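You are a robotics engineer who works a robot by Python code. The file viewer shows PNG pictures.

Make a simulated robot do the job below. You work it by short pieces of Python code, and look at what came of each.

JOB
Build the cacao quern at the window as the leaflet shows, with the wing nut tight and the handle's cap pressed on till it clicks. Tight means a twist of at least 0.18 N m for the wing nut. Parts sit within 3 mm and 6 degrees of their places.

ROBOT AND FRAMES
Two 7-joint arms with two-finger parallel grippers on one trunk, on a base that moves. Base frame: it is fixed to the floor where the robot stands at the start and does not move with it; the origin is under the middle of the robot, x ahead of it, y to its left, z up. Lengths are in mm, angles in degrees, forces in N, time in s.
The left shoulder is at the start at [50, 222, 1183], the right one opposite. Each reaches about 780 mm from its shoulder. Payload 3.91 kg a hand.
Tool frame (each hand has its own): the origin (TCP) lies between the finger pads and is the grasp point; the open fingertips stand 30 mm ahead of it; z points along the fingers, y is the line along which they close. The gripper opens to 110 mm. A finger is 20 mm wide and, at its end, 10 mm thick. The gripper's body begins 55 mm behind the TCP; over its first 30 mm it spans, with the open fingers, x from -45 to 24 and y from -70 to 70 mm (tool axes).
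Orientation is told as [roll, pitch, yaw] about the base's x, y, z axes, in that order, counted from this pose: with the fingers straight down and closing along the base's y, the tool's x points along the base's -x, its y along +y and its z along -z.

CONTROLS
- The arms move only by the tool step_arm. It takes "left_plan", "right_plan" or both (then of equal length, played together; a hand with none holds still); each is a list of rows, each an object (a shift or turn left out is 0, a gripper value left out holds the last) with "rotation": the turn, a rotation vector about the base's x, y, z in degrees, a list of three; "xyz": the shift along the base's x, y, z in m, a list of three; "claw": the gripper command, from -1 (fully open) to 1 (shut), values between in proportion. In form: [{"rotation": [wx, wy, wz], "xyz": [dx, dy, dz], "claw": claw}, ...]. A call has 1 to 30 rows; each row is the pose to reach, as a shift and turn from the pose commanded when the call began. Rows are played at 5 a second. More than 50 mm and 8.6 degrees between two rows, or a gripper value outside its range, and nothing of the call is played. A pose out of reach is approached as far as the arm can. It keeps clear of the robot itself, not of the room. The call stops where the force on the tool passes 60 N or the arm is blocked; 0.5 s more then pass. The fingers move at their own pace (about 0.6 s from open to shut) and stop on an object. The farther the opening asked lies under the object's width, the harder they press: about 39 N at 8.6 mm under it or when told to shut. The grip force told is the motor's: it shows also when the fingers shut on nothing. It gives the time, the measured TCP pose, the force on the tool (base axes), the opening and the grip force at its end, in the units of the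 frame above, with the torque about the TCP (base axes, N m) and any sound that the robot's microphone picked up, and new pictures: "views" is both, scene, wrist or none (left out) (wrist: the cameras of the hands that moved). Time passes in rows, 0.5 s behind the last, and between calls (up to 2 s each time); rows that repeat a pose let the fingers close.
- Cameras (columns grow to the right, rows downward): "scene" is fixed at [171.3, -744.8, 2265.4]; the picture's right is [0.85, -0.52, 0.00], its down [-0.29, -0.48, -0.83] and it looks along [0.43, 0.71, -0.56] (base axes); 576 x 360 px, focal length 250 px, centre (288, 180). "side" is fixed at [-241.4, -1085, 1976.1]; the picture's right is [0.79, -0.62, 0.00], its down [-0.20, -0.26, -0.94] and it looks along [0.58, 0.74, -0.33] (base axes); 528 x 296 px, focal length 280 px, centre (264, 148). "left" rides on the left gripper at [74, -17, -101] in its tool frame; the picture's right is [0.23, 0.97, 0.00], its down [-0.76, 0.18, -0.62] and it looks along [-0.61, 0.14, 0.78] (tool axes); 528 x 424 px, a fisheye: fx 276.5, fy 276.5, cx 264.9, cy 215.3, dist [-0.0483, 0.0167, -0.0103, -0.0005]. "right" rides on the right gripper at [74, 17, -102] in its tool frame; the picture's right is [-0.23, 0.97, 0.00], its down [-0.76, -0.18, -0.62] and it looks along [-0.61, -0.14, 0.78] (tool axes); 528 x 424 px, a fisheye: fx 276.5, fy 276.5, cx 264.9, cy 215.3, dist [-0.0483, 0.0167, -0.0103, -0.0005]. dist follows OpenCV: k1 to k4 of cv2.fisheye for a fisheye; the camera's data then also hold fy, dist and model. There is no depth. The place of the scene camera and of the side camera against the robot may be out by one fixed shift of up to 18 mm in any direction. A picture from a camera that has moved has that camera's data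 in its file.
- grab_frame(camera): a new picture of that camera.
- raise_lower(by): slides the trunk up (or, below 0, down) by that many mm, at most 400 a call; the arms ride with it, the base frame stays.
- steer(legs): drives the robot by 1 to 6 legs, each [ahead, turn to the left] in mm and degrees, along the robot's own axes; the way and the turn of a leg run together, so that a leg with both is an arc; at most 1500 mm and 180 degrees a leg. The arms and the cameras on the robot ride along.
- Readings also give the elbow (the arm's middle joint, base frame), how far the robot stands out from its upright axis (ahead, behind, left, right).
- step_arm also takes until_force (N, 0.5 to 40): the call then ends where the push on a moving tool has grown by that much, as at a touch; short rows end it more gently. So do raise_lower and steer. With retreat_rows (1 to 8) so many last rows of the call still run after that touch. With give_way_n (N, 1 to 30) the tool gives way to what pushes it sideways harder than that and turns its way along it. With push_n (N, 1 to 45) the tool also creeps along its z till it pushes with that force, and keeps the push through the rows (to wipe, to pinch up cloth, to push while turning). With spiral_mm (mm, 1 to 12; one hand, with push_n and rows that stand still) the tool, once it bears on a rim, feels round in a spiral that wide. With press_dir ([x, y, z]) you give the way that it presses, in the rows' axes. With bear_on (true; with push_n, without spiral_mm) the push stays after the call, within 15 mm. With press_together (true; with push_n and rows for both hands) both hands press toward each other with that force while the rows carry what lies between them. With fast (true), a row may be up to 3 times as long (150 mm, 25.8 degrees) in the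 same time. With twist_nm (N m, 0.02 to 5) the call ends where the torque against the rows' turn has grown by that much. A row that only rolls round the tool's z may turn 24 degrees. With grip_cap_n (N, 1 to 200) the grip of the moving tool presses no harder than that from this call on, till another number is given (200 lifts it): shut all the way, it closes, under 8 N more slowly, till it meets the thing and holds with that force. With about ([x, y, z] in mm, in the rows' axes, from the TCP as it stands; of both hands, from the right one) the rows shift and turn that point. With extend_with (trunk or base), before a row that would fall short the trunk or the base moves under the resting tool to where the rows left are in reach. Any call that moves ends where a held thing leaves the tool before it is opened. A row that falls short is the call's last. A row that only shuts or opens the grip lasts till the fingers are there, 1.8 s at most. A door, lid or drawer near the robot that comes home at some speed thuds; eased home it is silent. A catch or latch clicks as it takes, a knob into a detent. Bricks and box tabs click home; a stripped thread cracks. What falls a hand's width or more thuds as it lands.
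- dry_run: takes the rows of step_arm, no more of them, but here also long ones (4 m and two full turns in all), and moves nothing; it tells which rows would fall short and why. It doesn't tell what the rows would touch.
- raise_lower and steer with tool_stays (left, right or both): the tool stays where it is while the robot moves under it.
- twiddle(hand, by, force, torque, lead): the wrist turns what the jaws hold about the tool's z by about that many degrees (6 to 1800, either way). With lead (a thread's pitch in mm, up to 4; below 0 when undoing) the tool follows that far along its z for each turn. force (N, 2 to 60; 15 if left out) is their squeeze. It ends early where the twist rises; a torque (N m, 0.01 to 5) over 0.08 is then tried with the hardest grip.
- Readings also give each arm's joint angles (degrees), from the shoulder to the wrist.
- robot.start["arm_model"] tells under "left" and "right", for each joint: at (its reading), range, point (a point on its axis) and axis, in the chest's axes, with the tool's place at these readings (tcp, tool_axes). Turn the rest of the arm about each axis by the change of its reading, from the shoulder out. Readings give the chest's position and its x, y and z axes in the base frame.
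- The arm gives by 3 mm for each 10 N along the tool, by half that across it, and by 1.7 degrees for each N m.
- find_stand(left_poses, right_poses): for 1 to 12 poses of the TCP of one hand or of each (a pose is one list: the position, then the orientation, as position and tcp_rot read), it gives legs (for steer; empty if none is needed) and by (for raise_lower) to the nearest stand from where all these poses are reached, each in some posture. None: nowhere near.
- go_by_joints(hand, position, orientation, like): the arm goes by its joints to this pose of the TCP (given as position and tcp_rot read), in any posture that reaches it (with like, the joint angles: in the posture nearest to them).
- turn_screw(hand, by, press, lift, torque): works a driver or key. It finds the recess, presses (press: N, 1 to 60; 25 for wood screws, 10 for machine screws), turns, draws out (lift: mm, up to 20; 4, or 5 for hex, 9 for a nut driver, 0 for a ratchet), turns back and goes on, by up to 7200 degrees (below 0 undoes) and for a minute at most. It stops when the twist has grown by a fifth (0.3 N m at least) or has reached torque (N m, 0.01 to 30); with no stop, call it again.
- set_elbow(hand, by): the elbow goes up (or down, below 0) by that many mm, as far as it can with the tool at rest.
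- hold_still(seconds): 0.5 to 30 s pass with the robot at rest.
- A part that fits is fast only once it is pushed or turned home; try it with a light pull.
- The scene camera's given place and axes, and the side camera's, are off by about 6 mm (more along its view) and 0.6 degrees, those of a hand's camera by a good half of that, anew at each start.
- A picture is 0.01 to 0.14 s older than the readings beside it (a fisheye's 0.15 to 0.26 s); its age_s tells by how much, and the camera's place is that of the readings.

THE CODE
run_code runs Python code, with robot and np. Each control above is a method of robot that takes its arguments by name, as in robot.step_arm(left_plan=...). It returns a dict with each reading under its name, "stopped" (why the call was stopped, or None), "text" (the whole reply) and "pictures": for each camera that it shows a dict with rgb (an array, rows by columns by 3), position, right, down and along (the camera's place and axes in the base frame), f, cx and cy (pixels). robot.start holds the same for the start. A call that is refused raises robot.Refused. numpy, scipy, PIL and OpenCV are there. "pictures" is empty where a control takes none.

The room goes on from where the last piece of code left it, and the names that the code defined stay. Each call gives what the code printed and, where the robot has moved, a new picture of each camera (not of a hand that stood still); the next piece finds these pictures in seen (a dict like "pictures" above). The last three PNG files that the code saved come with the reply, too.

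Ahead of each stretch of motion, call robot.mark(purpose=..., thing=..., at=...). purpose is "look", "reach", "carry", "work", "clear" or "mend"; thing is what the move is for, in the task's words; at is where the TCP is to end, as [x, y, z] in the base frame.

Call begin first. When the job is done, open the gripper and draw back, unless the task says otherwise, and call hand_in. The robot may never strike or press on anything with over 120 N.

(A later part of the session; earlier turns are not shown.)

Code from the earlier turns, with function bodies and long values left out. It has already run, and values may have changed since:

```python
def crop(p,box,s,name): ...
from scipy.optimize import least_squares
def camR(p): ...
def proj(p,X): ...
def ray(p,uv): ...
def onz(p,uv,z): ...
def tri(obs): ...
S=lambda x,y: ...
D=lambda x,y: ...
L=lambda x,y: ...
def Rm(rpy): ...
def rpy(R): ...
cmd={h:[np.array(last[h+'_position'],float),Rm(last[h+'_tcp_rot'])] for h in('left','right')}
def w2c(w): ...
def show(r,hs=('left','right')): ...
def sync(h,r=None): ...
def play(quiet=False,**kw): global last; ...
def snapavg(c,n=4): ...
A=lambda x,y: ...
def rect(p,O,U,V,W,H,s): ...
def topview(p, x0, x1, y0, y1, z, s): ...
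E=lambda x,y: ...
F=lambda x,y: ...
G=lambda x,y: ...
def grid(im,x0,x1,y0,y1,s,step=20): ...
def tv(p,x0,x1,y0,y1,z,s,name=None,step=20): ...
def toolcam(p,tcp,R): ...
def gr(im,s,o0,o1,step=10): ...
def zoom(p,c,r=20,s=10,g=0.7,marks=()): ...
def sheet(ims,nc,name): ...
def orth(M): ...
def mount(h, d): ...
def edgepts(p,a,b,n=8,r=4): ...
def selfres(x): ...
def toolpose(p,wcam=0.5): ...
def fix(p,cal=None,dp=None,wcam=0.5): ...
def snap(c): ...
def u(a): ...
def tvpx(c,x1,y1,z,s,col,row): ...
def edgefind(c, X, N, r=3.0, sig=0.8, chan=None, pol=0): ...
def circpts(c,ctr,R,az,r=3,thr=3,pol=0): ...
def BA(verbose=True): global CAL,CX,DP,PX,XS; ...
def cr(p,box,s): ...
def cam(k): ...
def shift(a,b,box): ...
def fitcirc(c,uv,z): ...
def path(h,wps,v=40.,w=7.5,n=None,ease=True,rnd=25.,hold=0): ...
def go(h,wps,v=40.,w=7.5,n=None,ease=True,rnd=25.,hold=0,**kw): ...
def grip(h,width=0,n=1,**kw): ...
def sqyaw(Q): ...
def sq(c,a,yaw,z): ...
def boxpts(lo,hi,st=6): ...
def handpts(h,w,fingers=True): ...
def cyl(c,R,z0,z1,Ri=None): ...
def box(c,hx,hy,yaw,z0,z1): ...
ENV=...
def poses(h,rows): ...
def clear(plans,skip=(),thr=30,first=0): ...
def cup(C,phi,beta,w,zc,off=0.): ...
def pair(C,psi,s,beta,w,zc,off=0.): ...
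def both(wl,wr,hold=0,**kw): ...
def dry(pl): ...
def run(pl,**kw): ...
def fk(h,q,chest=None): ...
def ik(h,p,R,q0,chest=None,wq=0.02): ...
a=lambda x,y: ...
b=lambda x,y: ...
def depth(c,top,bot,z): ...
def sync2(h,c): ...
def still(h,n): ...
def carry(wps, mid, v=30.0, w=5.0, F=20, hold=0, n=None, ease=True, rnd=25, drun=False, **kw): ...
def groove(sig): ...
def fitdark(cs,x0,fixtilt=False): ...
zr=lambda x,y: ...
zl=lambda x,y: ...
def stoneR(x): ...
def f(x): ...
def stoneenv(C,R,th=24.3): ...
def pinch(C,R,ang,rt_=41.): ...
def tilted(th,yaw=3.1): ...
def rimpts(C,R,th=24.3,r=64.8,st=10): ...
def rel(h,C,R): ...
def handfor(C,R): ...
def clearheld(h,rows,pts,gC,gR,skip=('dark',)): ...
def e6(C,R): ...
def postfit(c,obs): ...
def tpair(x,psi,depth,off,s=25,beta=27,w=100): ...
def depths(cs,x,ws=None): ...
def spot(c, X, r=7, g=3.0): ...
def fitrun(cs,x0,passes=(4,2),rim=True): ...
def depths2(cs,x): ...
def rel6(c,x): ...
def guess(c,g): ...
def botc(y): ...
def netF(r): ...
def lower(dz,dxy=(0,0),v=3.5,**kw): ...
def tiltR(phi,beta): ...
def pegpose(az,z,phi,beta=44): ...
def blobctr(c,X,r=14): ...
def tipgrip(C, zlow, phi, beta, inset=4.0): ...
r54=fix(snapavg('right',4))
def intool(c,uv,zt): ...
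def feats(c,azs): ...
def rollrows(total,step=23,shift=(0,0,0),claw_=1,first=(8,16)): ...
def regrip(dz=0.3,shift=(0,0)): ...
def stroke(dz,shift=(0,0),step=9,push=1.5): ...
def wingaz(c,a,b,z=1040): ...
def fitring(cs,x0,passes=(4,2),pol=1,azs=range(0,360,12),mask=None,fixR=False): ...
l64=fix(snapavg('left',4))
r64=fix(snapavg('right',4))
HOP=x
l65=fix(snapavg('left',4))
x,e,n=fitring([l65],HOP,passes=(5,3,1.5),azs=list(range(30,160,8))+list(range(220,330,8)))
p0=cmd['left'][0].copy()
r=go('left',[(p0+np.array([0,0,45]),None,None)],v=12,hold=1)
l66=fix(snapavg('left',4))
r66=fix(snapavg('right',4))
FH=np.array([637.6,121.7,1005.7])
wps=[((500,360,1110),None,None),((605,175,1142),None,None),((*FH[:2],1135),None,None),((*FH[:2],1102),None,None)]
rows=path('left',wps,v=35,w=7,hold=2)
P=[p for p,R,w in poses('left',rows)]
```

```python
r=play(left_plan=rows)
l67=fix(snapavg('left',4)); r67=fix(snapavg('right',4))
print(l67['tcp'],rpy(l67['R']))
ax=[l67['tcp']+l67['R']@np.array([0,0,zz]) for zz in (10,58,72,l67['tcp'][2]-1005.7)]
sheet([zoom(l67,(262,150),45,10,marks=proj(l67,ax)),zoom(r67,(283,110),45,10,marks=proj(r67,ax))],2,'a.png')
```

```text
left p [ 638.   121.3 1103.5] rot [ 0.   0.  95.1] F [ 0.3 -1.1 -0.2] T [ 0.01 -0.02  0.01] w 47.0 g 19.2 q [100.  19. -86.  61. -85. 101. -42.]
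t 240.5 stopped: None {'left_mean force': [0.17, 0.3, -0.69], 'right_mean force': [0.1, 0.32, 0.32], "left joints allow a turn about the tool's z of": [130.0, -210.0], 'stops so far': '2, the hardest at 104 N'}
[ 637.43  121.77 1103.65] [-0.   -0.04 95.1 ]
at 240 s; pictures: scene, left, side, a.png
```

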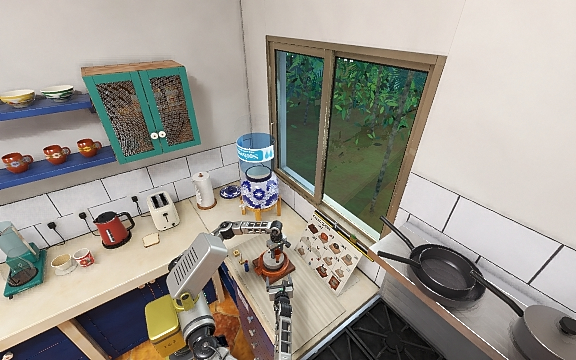

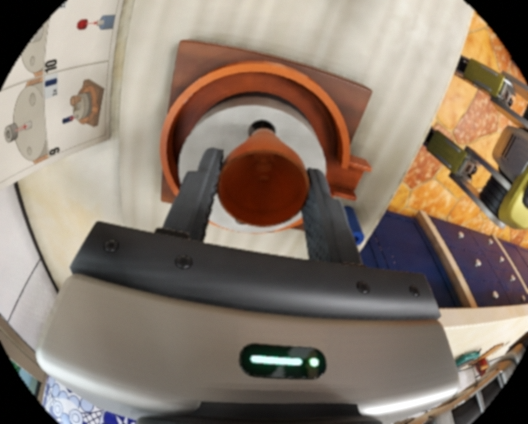

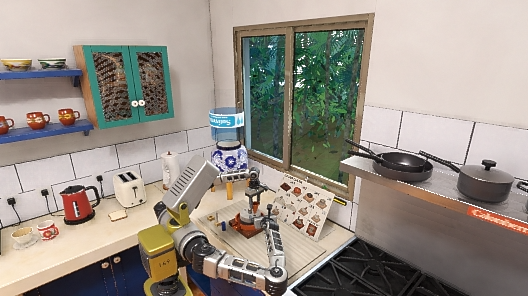

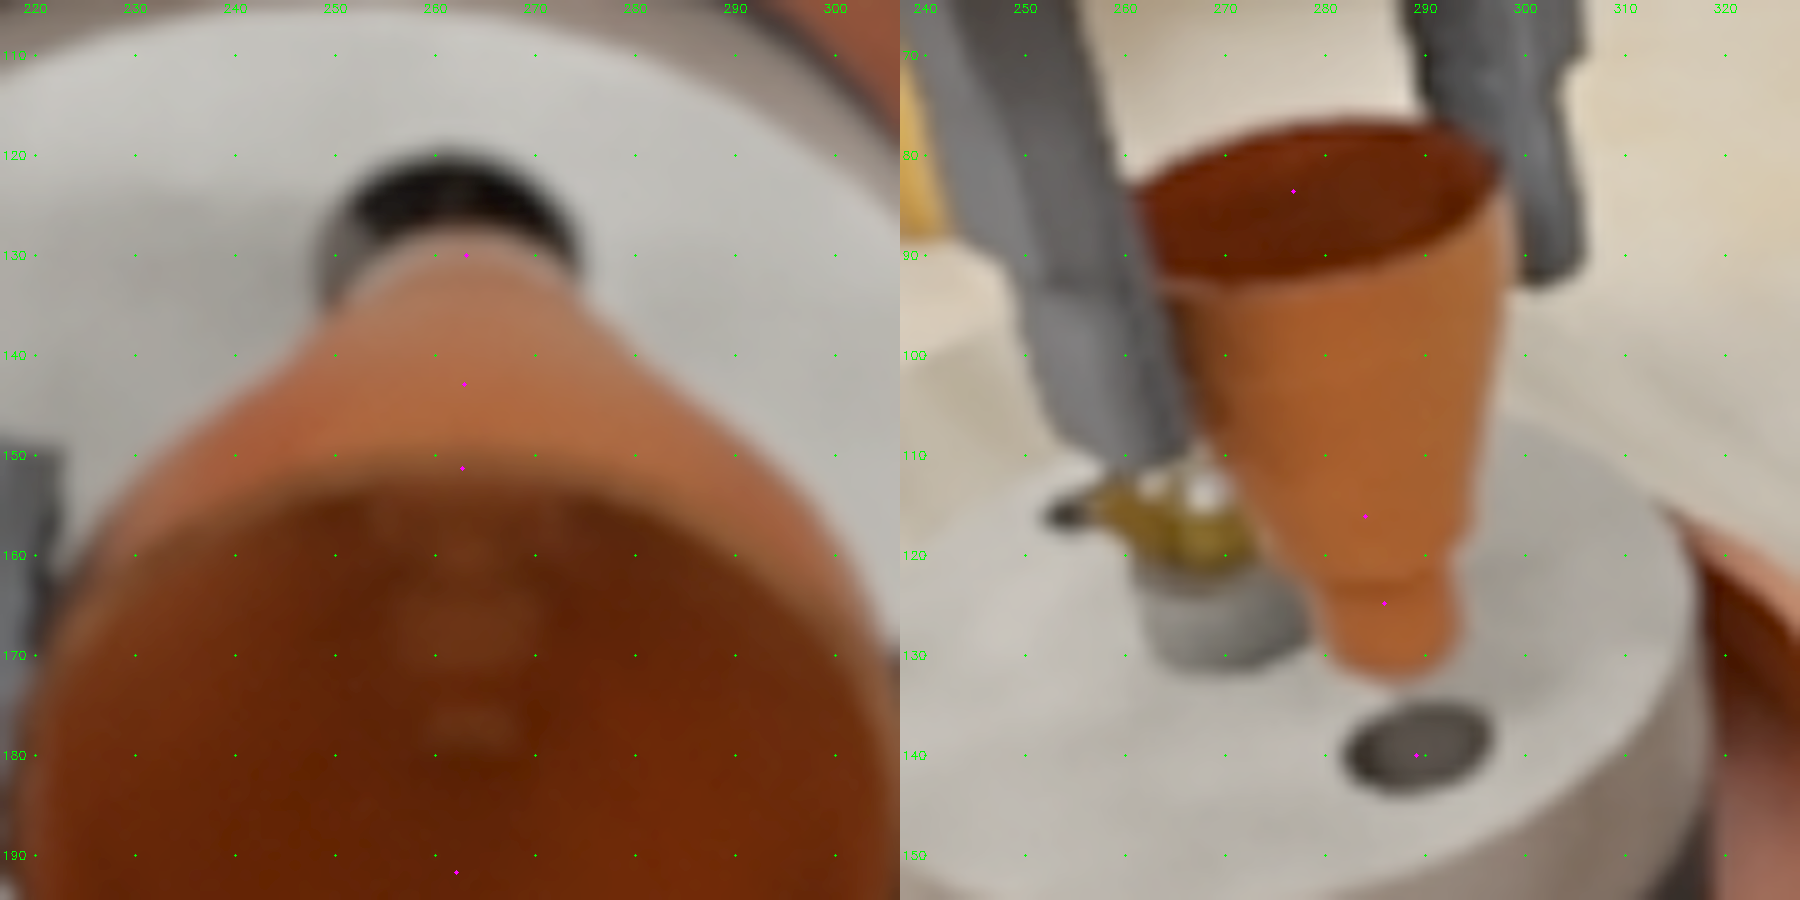

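```python
xh,e,n=fitring([l67],(*FH,10.65),passes=(3,1.5),azs=range(195,356,8)); print('hole L',xh,e,n)
xr,e,n=fitring([r67],(*FH,10.65),passes=(3,1.5)); print('hole R',xr,e,n)
t=l67['tcp']
xs,e,n=fitring([l67],(t[0],t[1],t[2]-77,10),passes=(2,1.2),pol=-1,azs=range(230,325,6)); print('stem L',xs,e,n)
uv=circpts(l67,(t[0],t[1],t[2]-77),10,range(230,325,6),r=2,pol=-1); Q=onz(l67,uv,t[2]-77)[:,:2]
for R in (9.7,10): print(R,least_squares(lambda x:np.hypot(*(Q-x).T)-R,t[:2]).x)
xm,e,n=fitring([l67],(t[0],t[1],t[2]-9.5,23.5),passes=(4,2),azs=list(range(40,150,8))+list(range(220,330,8))); print('rim',xm,e,n)
print('stem tri',tri([(l67,(263.2,140.2)),(r67,(286.8,128.3))]),'hole tri',tri([(l67,tuple(proj(l67,xh[:3])[0])),(r67,tuple(proj(r67,xr[:3])[0]))]))
```

```text
hole L [ 638.05  124.46 1005.7    10.84] 0.06 [21]
hole R [ 638.52  123.15 1005.7    10.33] 0.13 [30]
stem L [ 637.89  120.67 1026.65    8.85] 0.08 [15]
9.7 [637.7  121.57]
10 [637.64 121.9 ]
rim [ 637.5   121.8  1094.15   22.88] 0.11 [25]
stem tri (array([ 637.38,  121.89, 1025.95]), [array([-0.2, -0.3]), array([-0.2, -0. ])]) hole tri (array([ 638.44,  124.27, 1005.2 ]), [array([-0.4, -0.6]), array([-0.4, -0.1])])
at 240 s; pictures: none, as the robot has not moved
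```

```python
sync2('left',l67)
T=t[:2]+np.array([0.5,2.3])
r=go('left',[((*T,1092),None,None),((*T,1084),None,None),((*T,1058),None,None)],v=3.5,ease=False,rnd=0,hold=1,until_force=3)
l68=fix(snapavg('left',4)); r68=fix(snapavg('right',4))
print(l68['tcp'],rpy(l68['R']))
ax=[l68['tcp']+l68['R']@np.array([0,0,zz]) for zz in (10,58,77)]
sheet([zoom(l68,(262,150),45,10,marks=proj(l68,ax)),zoom(r68,(283,120),45,10,marks=proj(r68,ax))],2,'a.png')
```

```text
left p [ 637.6  123.6 1063.3] rot [ 0.   0.  95.1] F [-0.2 -0.3 -0.1] T [-0.05 -0.03 -0.02] w 47.0 g 19.0 q [ 96.  21. -88.  65. -86.  96. -41.]
t 243.8 stopped: stopped in row 14 (left hand): the force on the tool changed by as much as was asked; the commanded pose now lies on the row's line, as far along as the tool got {"left joints allow a turn about the tool's z of": [130.0, -210.0], 'stops so far': '2, the hardest at 104 N', 'stopped in row 14 (left hand)': "the force on the tool changed by as much as was asked; the commanded pose now lies on the row's line, as far along as the tool got"}
[ 637.63  123.74 1063.11] [-0.03 -0.01 95.07]
at 244 s; pictures: scene, left, side, a.png
```

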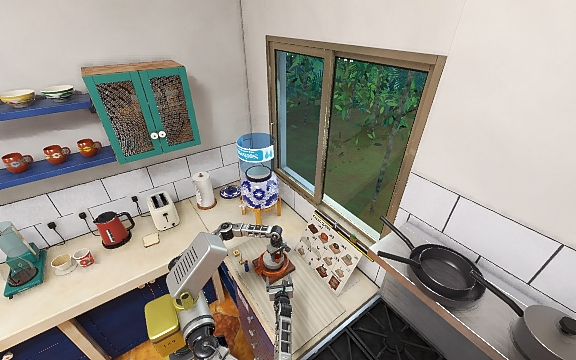

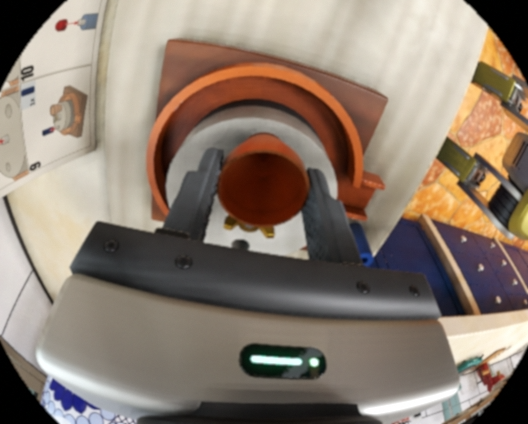

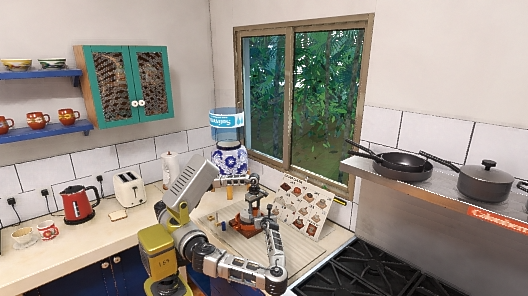

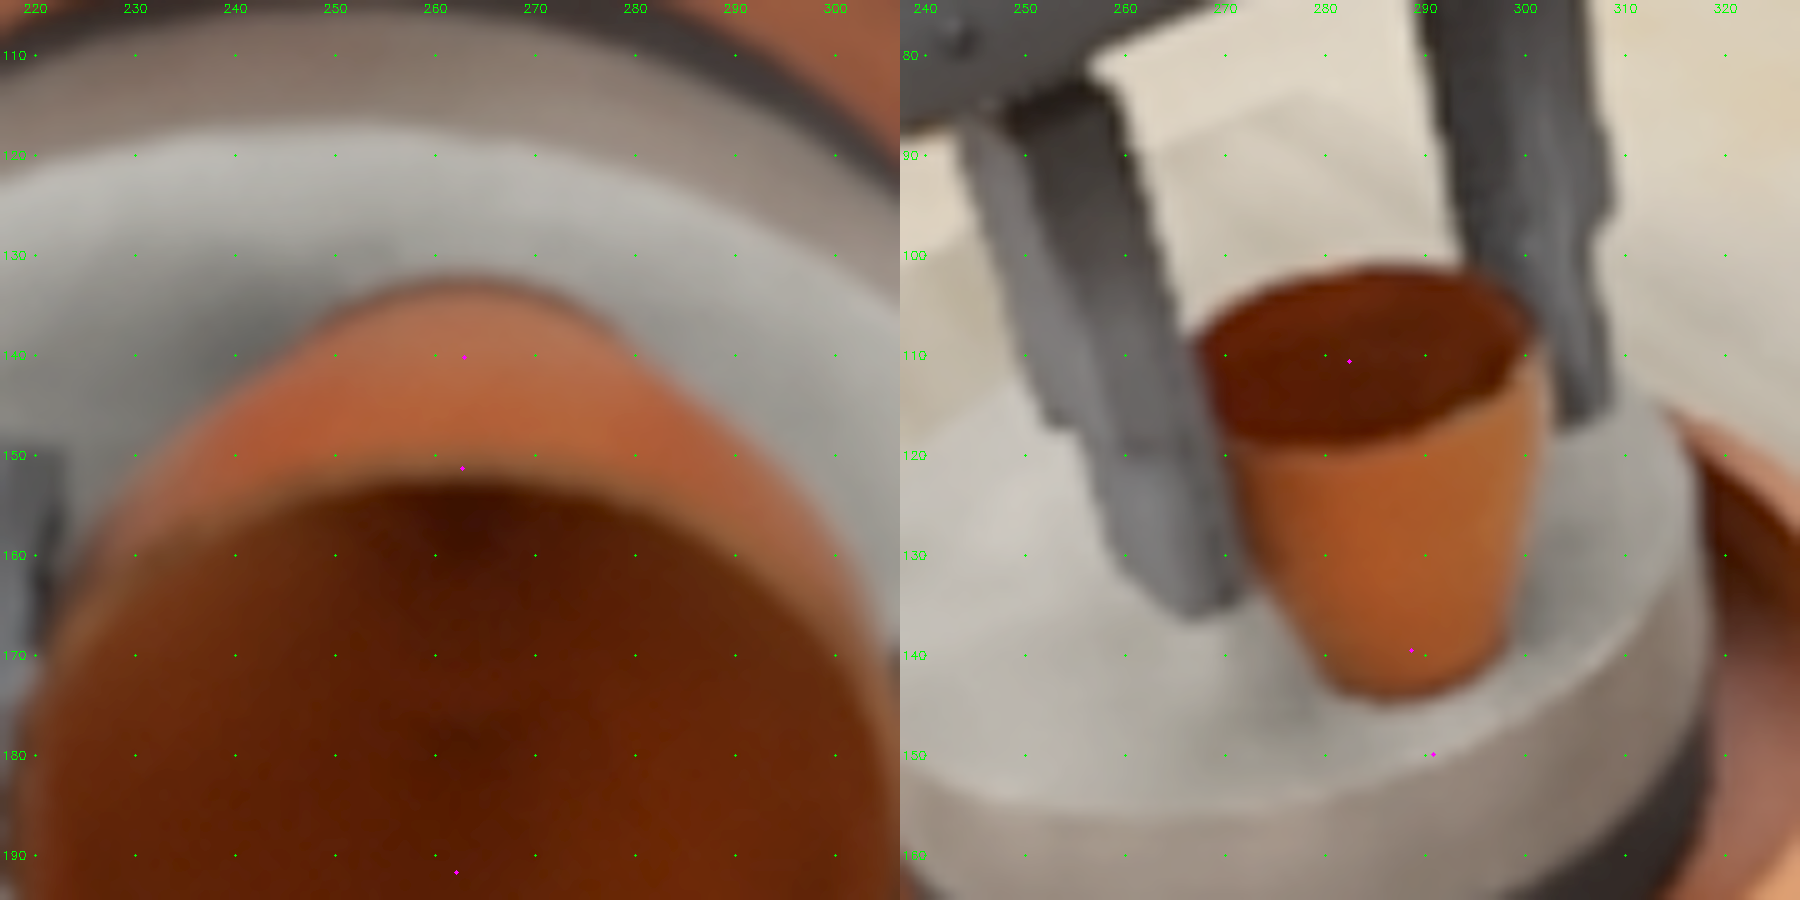

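```python
ims=[zoom(c,proj(c,(480,298,950))[0],42,8) for c in (l64,l65,l66)]
sheet(ims,3,'a.png')
for c in (l64,l65,l66):
    print(c['position'].round(1), fitring([c],(477,301,932,7.6),passes=(4,2),pol=0,azs=list(range(0,100,10))+list(range(270,360,10))))
print('top',tri([(l64,(308,39.7)),(r64,(162,136.7))]), onz(l64,[(308,39.7)],1000).round(1))
```

```text
[ 495.5  306.9 1141.3] (array([474.62, 304.53, 932.  ,   8.18]), 0.05, [19])
[ 491.9  310.2 1097.5] (array([463.42, 294.54, 932.  ,  20.49]), 0.0, [3])
[ 493.5  309.3 1142.4] (array([476.02, 303.23, 932.  ,   6.77]), 0.11, [19])
top (array([474.74, 304.28, 999.39]), [array([-0.3, -0.1]), array([-0.1,  0. ])]) [[ 474.6  304.3 1000. ]]
at 244 s; pictures: none, as the robot has not moved
```

View /workdir/runs/start0/a.png

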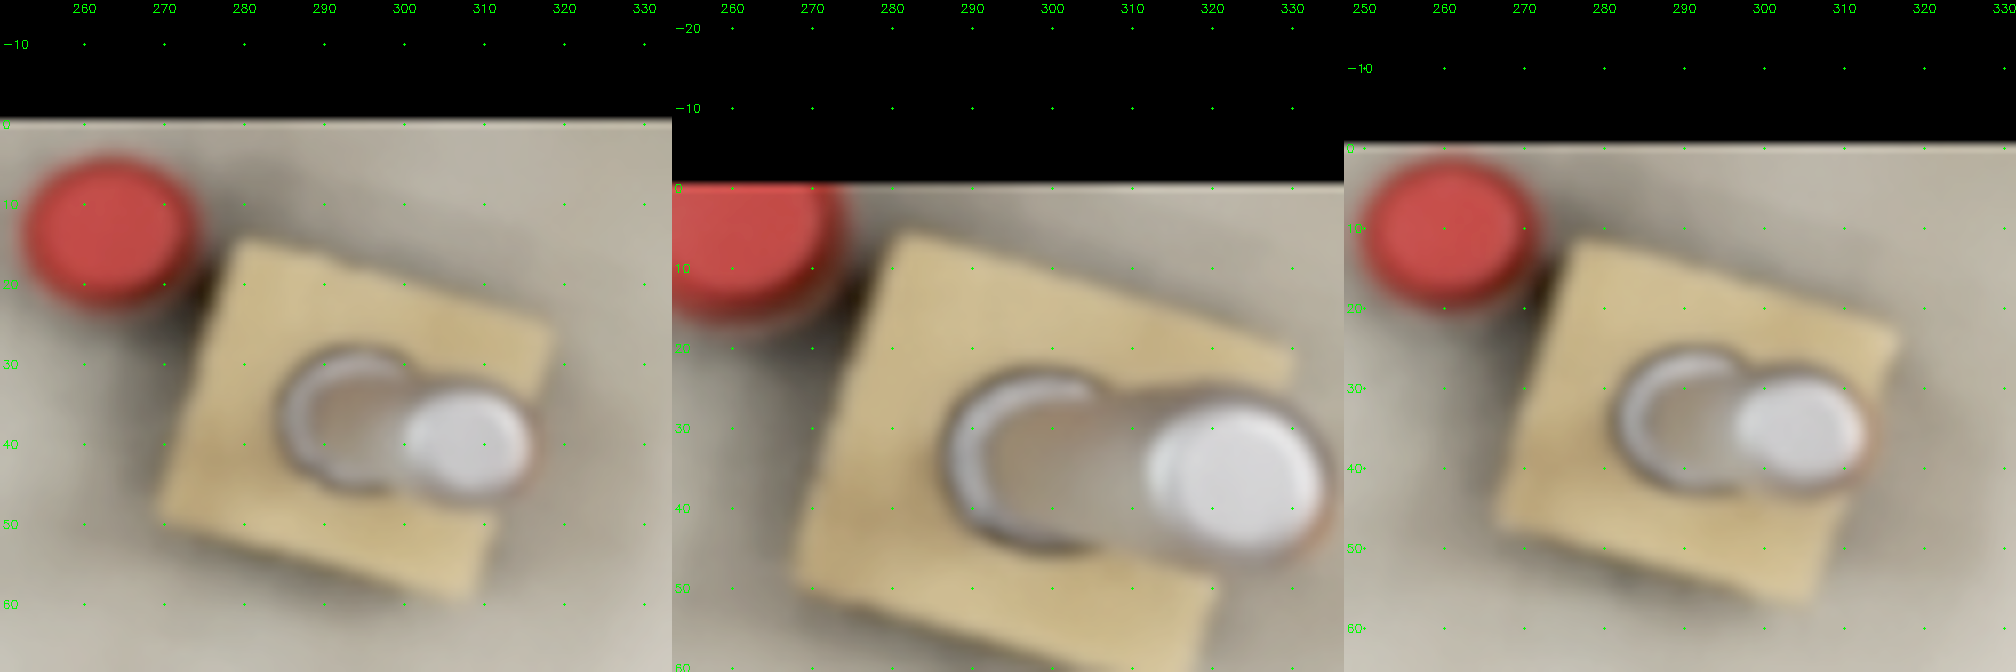

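```python
ENV['hopper']=cyl((638,123.5),24,1005,1055)
PIN=np.array([475.2,303.6,999.5])
p0=cmd['left'][0].copy()
robot.mark(purpose='clear',thing='hopper',at=[637.6,123.6,1105])
r=grip('left',62,1)
wps=[((p0[0],p0[1],1112),None,62),((560,215,1112),None,62),((*PIN[:2],1080),None,28),((*PIN[:2],1042),None,28)]
rows=path('left',wps,v=35,w=7,hold=2)
clear({'left':rows}); print([(np.round(p),w) for p,R,w in poses('left',rows)][:6])
```

```text
left p [ 637.6  123.6 1063.2] rot [ 0.   0.  95.1] F [-0.2 -0.7  0.8] T [ 0.02 -0.01  0.  ] w 62.4 g 0.1 q [ 96.  21. -88.  65. -86.  96. -41.]
t 244.4 stopped: None {'left_mean force': [0.2, -0.22, 0.3], 'right_mean force': [0.15, 0.04, -0.03], "left joints allow a turn about the tool's z of": [130.0, -210.0], 'stops so far': '2, the hardest at 104 N'}
rows 14 clear {'l:nut': (26.5, 0), 'l:hopper': (6.6, 0), 'l:pin': (12.5, 13)}
[(array([ 638.,  124., 1074.]), 61.99999999999999), (array([ 637.,  125., 1102.]), 61.99999999999999), (array([ 623.,  141., 1112.]), 61.99999999999999), (array([ 602.,  165., 1112.]), 61.99999999999999), (array([ 582.,  189., 1112.]), 61.99999999999999), (array([ 561.,  213., 1111.]), 61.99999999999999)]
at 244 s; pictures: scene, left, side
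```

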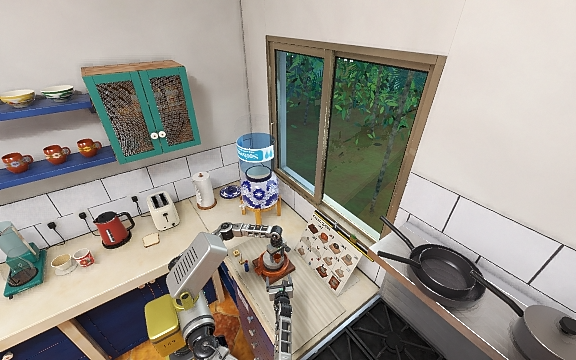

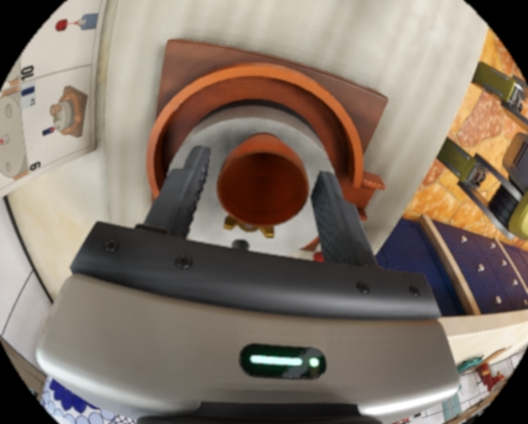

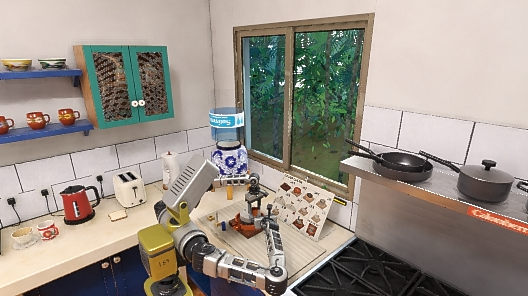

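```python
robot.mark(purpose='reach',thing='handle pin',at=[475.2,303.6,997])
r=play(left_plan=rows)
l69=fix(snapavg('left',4)); r69=fix(snapavg('right',4))
print(l69['tcp'],rpy(l69['R']))
ax=[l69['tcp']+l69['R']@np.array([0,0,l69['tcp'][2]-zz]) for zz in (999.5,932)]
sheet([zoom(l69,(262,140),45,10,marks=proj(l69,ax)),zoom(r69,(283,120),45,10)],2,'a.png')
```

```text
left p [ 476.6  307.2 1041.1] rot [ 0.  0. 95.] F [ 0.5 -0.7 -0.1] T [-0.01  0.01  0.  ] w 29.9 g 0.0 q [ 93.  69. -85. 114. -86.  97. -40.]
t 247.3 stopped: None {'left_mean force': [0.29, -0.14, 0.15], 'right_mean force': [-0.06, -0.4, 0.02], "left joints allow a turn about the tool's z of": [130.0, -210.0], 'stops so far': '2, the hardest at 104 N'}
[ 475.7   307.53 1041.37] [ 0.02  0.03 94.97]
at 247 s; pictures: scene, left, side, a.png
```

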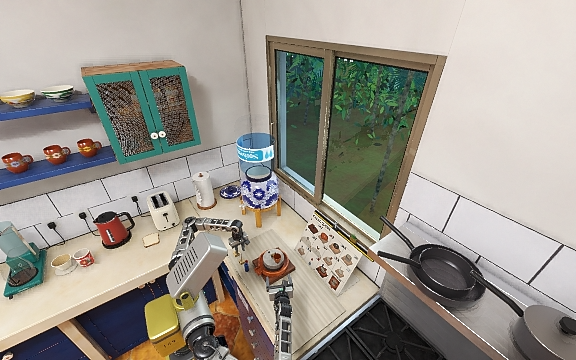

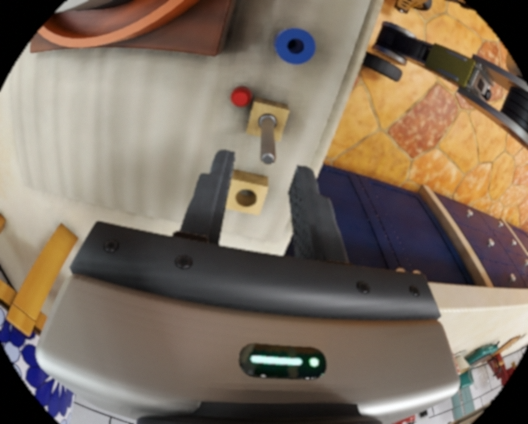

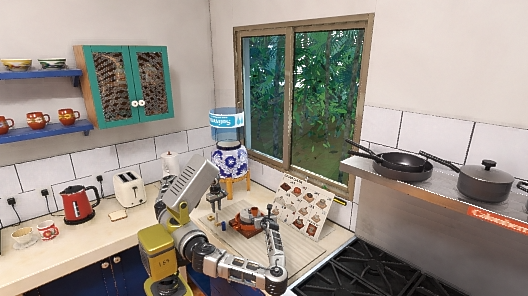

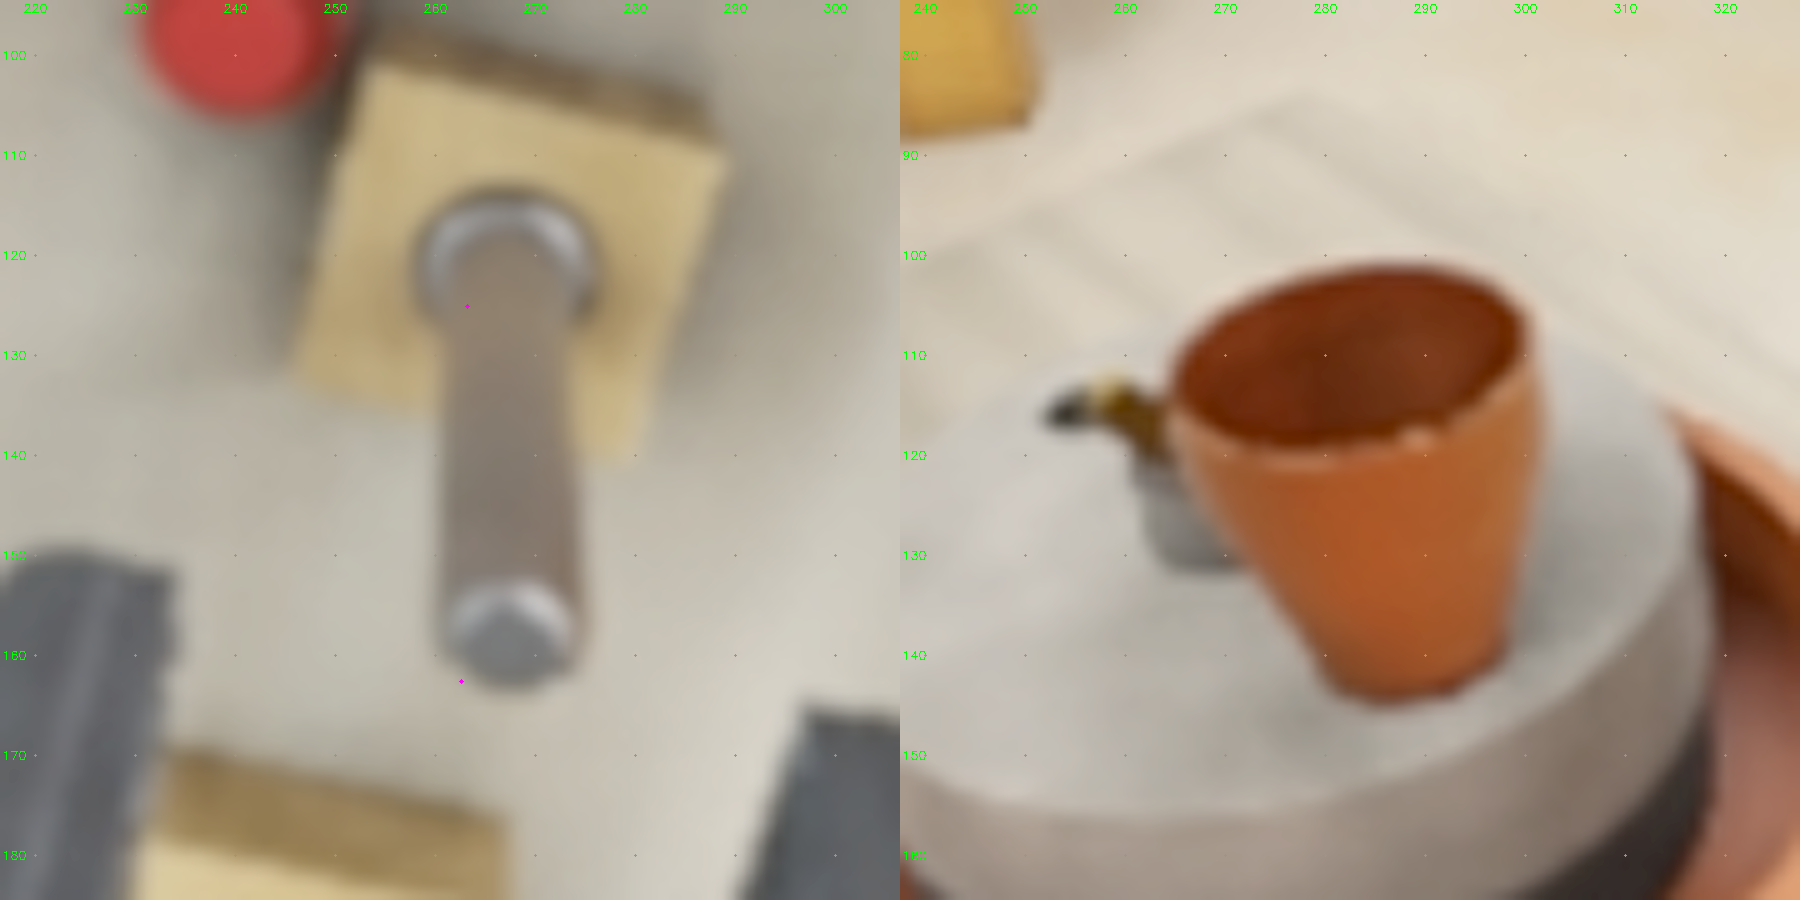

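```python
a=onz(l69,[(267.6,158.8)],999.5)[0]; b=onz(l69,[(267.2,121.8)],932)[0]; print(a.round(1),b.round(1), tri([(l69,(267.6,158.8)),(l64,(308,39.7))]), tri([(l69,(267.2,121.8)),(l64,(294.3,36.8))]))
sync2('left',l69)
T=(a[:2]+b[:2])/2*0.7+0.3*np.array([474.7,304.3]); print(T)
r=go('left',[((*T,1030),None,None),((*T,997),None,None)],v=6,ease=False,hold=2,until_force=4)
l70=fix(snapavg('left',4))
print(l70['tcp'],rpy(l70['R']))
ax=[l70['tcp']+l70['R']@np.array([0,0,l70['tcp'][2]-zz]) for zz in (999.5,980,960,932)]
sheet([zoom(l70,(262,175),55,8,marks=proj(l70,ax))],1,'a.png')
```

```text
[473.7 304.  999.5] [473.5 303.6 932. ] (array([474.04, 304.25, 999.03]), [array([-0.7, -0.2]), array([0.9, 0.3])]) (array([473.87, 304.38, 929.63]), [array([-0.7, -0.2]), array([0.8, 0.2])])
[473.92 303.96]
left p [474.8 302.  997.9] rot [ 0.   0.1 95.1] F [-0.1 -0.4  0.5] T [-0.01  0.03 -0.01] w 28.4 g 0.0 q [ 88.  69. -88. 115. -91.  90. -40.]
t 249.6 stopped: None {'left_mean force': [0.31, -0.15, -0.39], 'right_mean force': [-0.01, -0.36, 0.56], "left joints allow a turn about the tool's z of": [130.0, -210.0], 'stops so far': '2, the hardest at 104 N'}
[474.01 302.31 998.67] [ 0.03  0.08 95.05]
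at 250 s; pictures: scene, left, side, a.png
```

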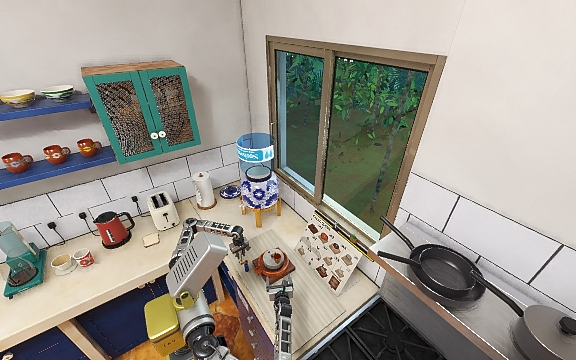

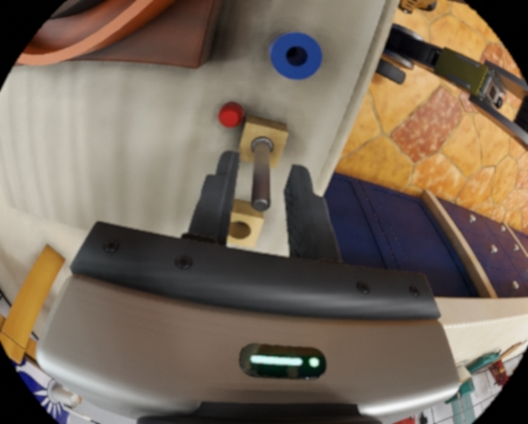

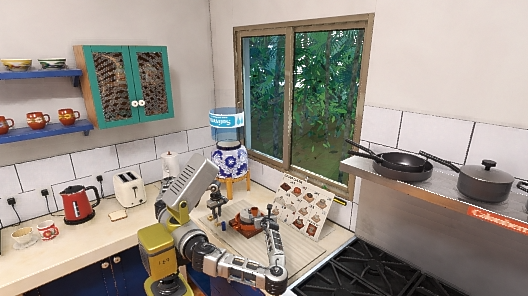

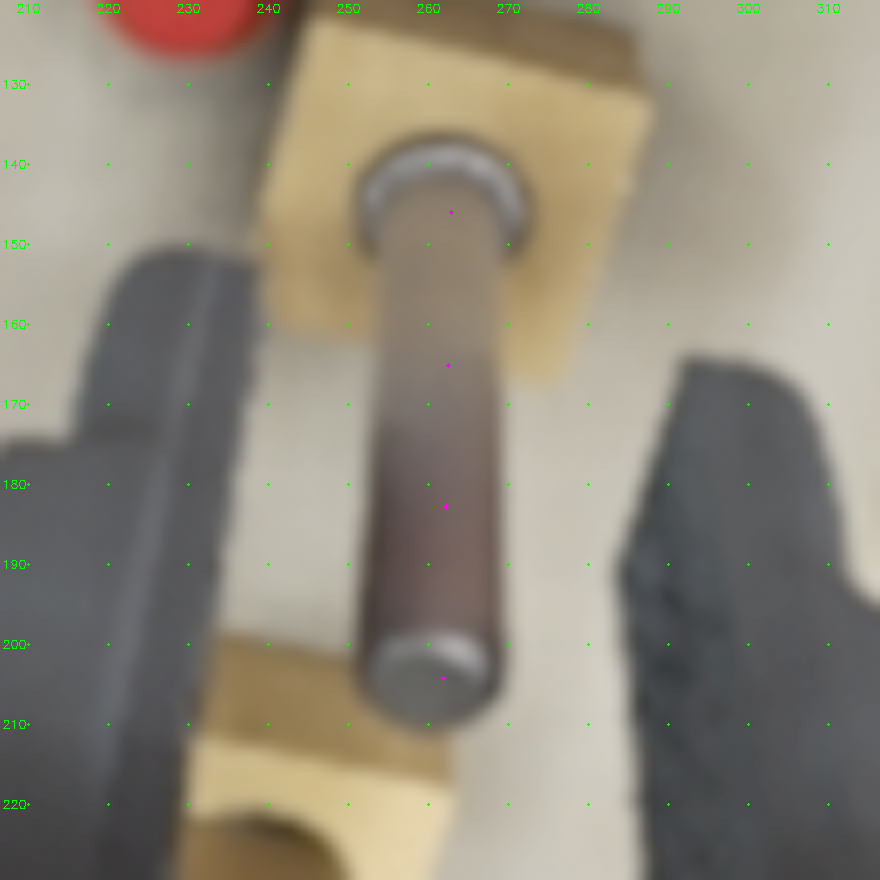

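```python
r=grip('left',0,1,grip_cap_n=30)
print(r['left_width'])
robot.mark(purpose='carry',thing='handle pin',at=[630,212,1072])
p0=cmd['left'][0].copy()
r=go('left',[(p0+np.array([0,0,42]),None,None)],v=12,hold=1)
l71=fix(snapavg('left',4)); r71=fix(snapavg('right',4))
ax=[l71['tcp']+l71['R']@np.array([0,0,zz]) for zz in (0,66,87)]
sheet([zoom(l71,(262,160),55,8,marks=proj(l71,ax)),zoom(r71,(170,140),40,11,marks=proj(r71,ax))],2,'a.png')
```

```text
left p [475.  302.  997.9] rot [ 0.  0. 95.] F [ 0.4 -0.3  0.4] T [-0.01  0.02 -0.01] w 9.1 g 27.3 q [ 88.  69. -88. 115. -91.  90. -40.]
t 250.9 stopped: None {'left_mean force': [0.07, 0.22, 0.01], 'right_mean force': [0.26, -0.23, 0.2], "left joints allow a turn about the tool's z of": [130.0, -210.0], 'stops so far': '2, the hardest at 104 N'}
9.1
left p [ 471.8  300.5 1040.9] rot [-0.1  0.  95.1] F [-0.1  0.4 -0.7] T [ 0.    0.   -0.01] w 9.1 g 26.8 q [ 92.  69. -84. 115. -86.  96. -39.]
t 252.8 stopped: None {"left joints allow a turn about the tool's z of": [130.0, -210.0], 'stops so far': '2, the hardest at 104 N'}
at 253 s; pictures: scene, left, side, a.png
```

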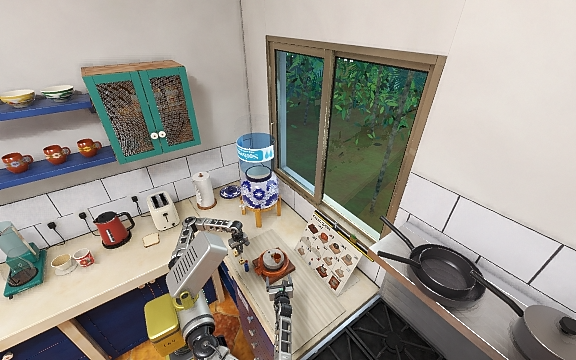

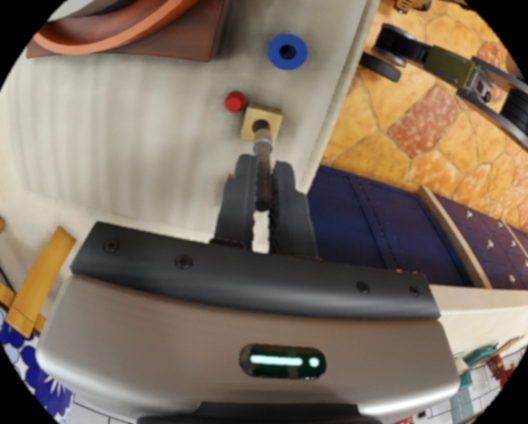

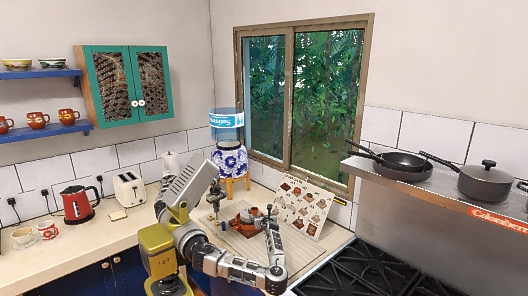

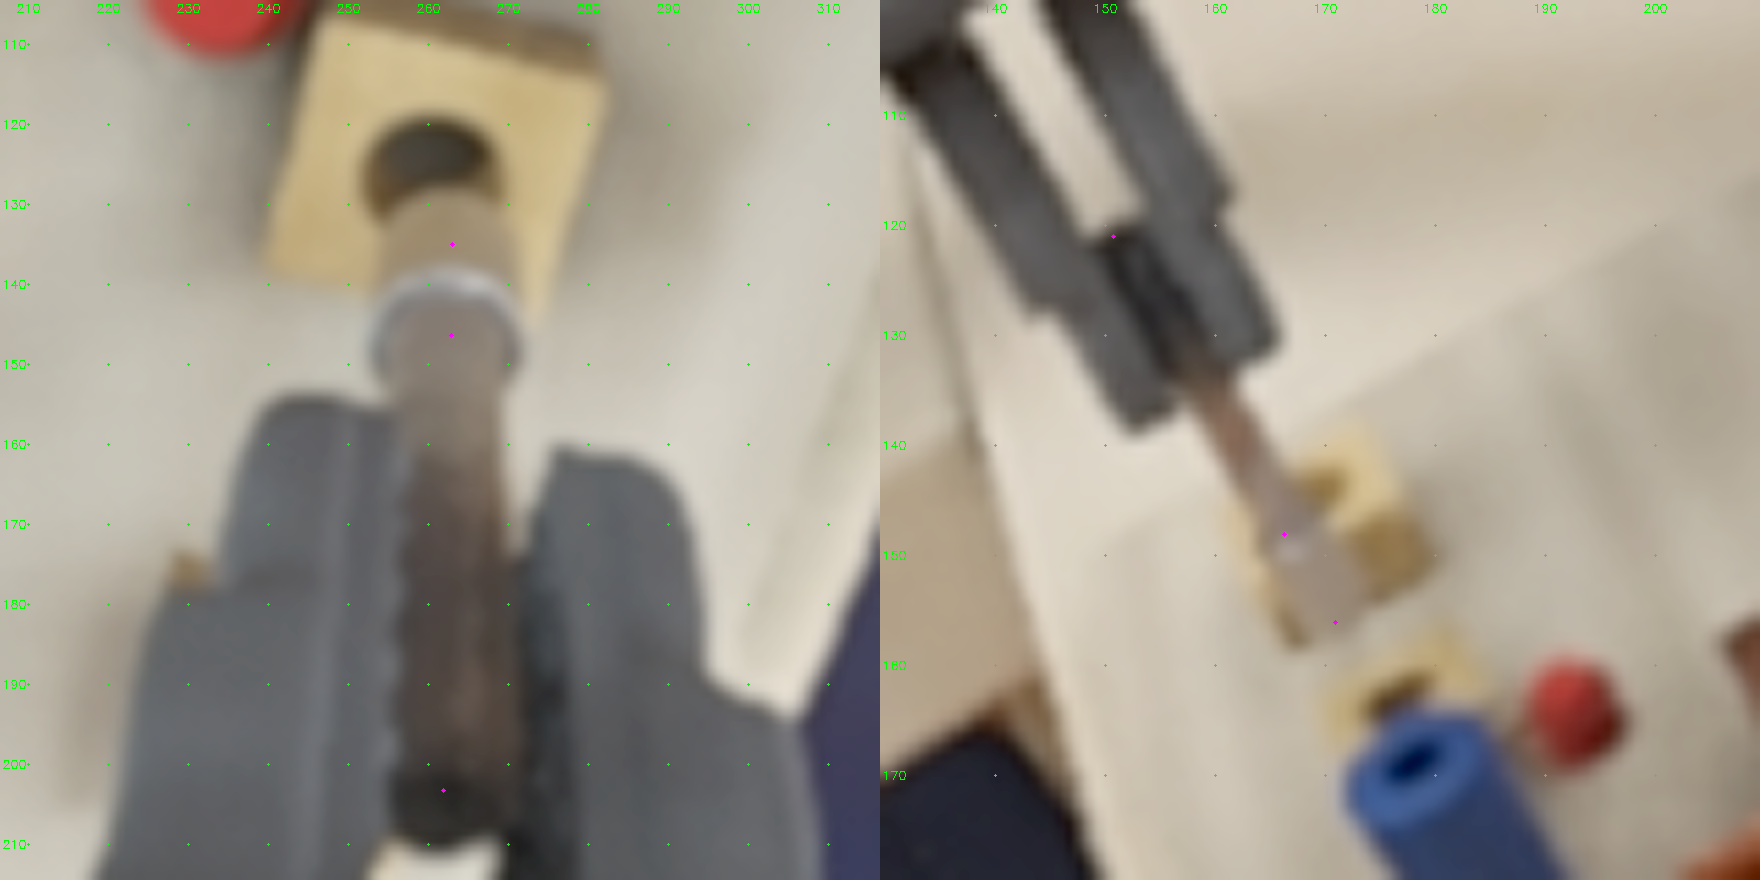

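```python
ENV.pop('pin',None)
PH=np.array([630.3,211.5,1005.7])
wps=[((500,285,1105),None,None),((585,235,1128),None,None),((*PH[:2],1125),None,None),((*PH[:2],1110),None,None)]
rows=path('left',wps,v=30,w=7,hold=2)
clear({'left':rows})
P=[p for p,R,w in poses('left',rows)]
print([ (round(float(min(ENV[k](np.array([p+np.array([dx,dy,-88]) for dx,dy in ((7,0),(-7,0),(0,7),(0,-7))])).min() for p in P)),1),k) for k in ('nut','hopper','quern','tray','blue')])
r=play(left_plan=rows)
l72=fix(snapavg('left',4)); r72=fix(snapavg('right',4))
print(l72['tcp'],rpy(l72['R']))
ax=[l72['tcp']+l72['R']@np.array([0,0,zz]) for zz in (0,66,87,l72['tcp'][2]-1005.7)]
sheet([zoom(l72,(262,140),35,12,marks=proj(l72,ax)),zoom(r72,(252,100),35,12,marks=proj(r72,ax))],2,'a.png')
```

```text
rows 13 clear {}
[(21.4, 'nut'), (57.4, 'hopper'), (16.0, 'quern'), (62.0, 'tray'), (45.9, 'blue')]
left p [ 630.1  208.8 1111.3] rot [ 0.1  0.3 95.1] F [-0.2  1.1 -0.2] T [ 0.02 -0.03  0.04] w 9.1 g 27.1 q [ 98.  32. -83.  68. -87. 103. -48.]
t 256.4 stopped: None {'left_mean force': [0.05, -0.09, -0.74], 'right_mean force': [-0.02, -0.01, -0.45], "left joints allow a turn about the tool's z of": [120.0, -220.0], 'stops so far': '2, the hardest at 104 N'}
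[ 629.65  209.49 1111.33] [ 0.05  0.32 95.11]
at 256 s; pictures: scene, left, side, a.png
```

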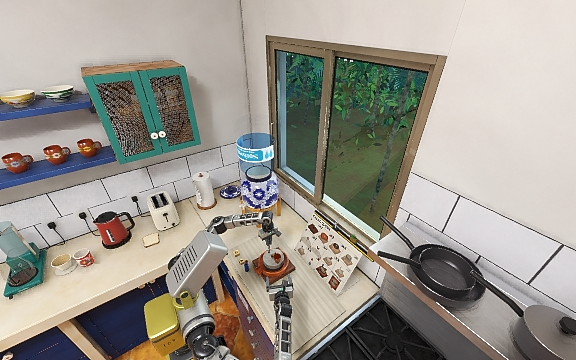

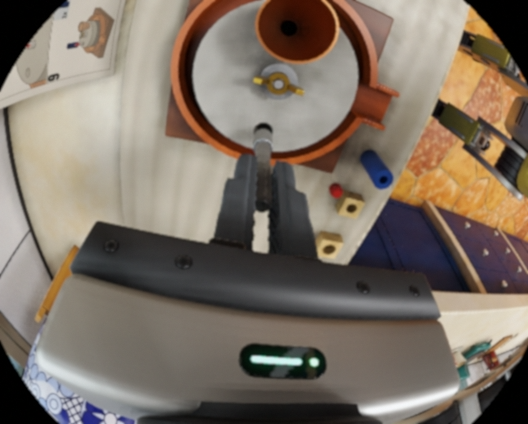

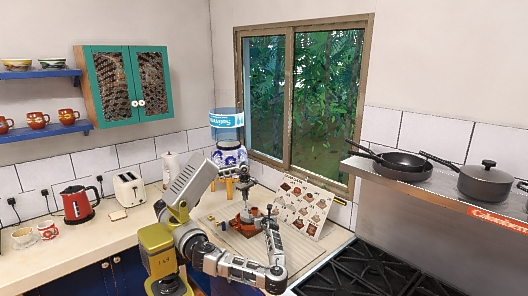

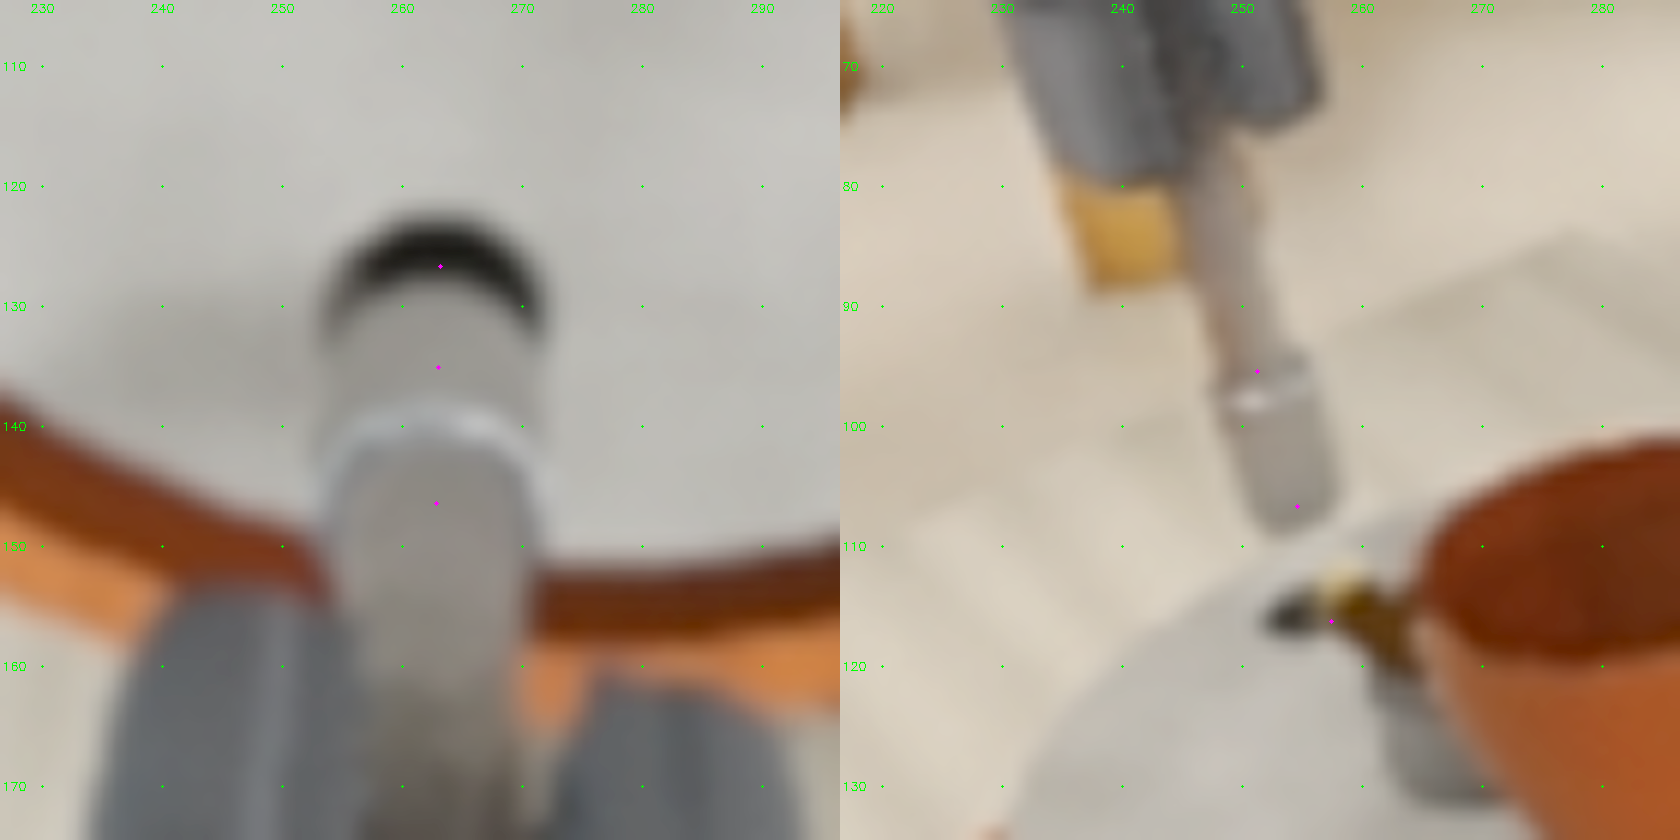

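```python
t=l72['tcp']
def fitR(c,ctr,R,azs,pol,r=2.5):
    x=np.array(ctr,float)
    for rr in (r,1.2):
        uv=circpts(c,x,R,azs,r=rr,pol=pol,thr=1.5); Q=onz(c,uv,ctr[2])[:,:2]
        s=least_squares(lambda x:np.hypot(*(Q-x).T)-R,x[:2],loss='soft_l1',f_scale=0.2); x[:2]=s.x
    return x.round(2),len(uv),round(float(np.std(s.fun)),2)
print('hole',fitR(l72,(630,213,1005.7),7.7,range(195,356,8),1))
print('hole free R',fitring([l72],(630,213,1005.7,7.7),passes=(2,1.2),azs=range(195,356,8)))
for zb in (86,87.5):
    print('pin end',zb,fitR(l72,(t[0],t[1]+1,t[2]-zb),7.0,range(225,326,6),-1,1.5))
print('pin end tri',tri([(l72,(262.7,136.4)),(r72,(254.2,106.3))]))
print('collar top tri',tri([(l72,(262.5,147.6)),(r72,(251.6,95.7))]))
print('hole tri',tri([(l72,(262.8,131.2)),(r54,(255.8,115.4))]))
print('axis', (t+l72['R']@np.array([0,0,87])).round(2))
```

```text
hole (array([ 628.64,  213.02, 1005.7 ]), 21, 0.08)
hole free R (array([ 628.64,  212.99, 1005.7 ,    7.68]), 0.04, [21])
pin end 86 (array([ 629.96,  210.09, 1025.33]), 17, 0.25)
pin end 87.5 (array([ 629.79,  210.61, 1023.83]), 17, 0.24)
pin end tri (array([ 629.51,  210.02, 1024.65]), [array([0.1, 0.1]), array([0.1, 0. ])])
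collar top tri (array([ 629.86,  210.25, 1044.3 ]), [array([-0.4, -0.4]), array([-0.3, -0. ])])
hole tri (array([ 628.9 ,  212.5 , 1006.34]), [array([-0.1, -0.1]), array([-0.1, -0. ])])
axis [ 629.62  209.   1024.33]
at 256 s; pictures: none, as the robot has not moved
```

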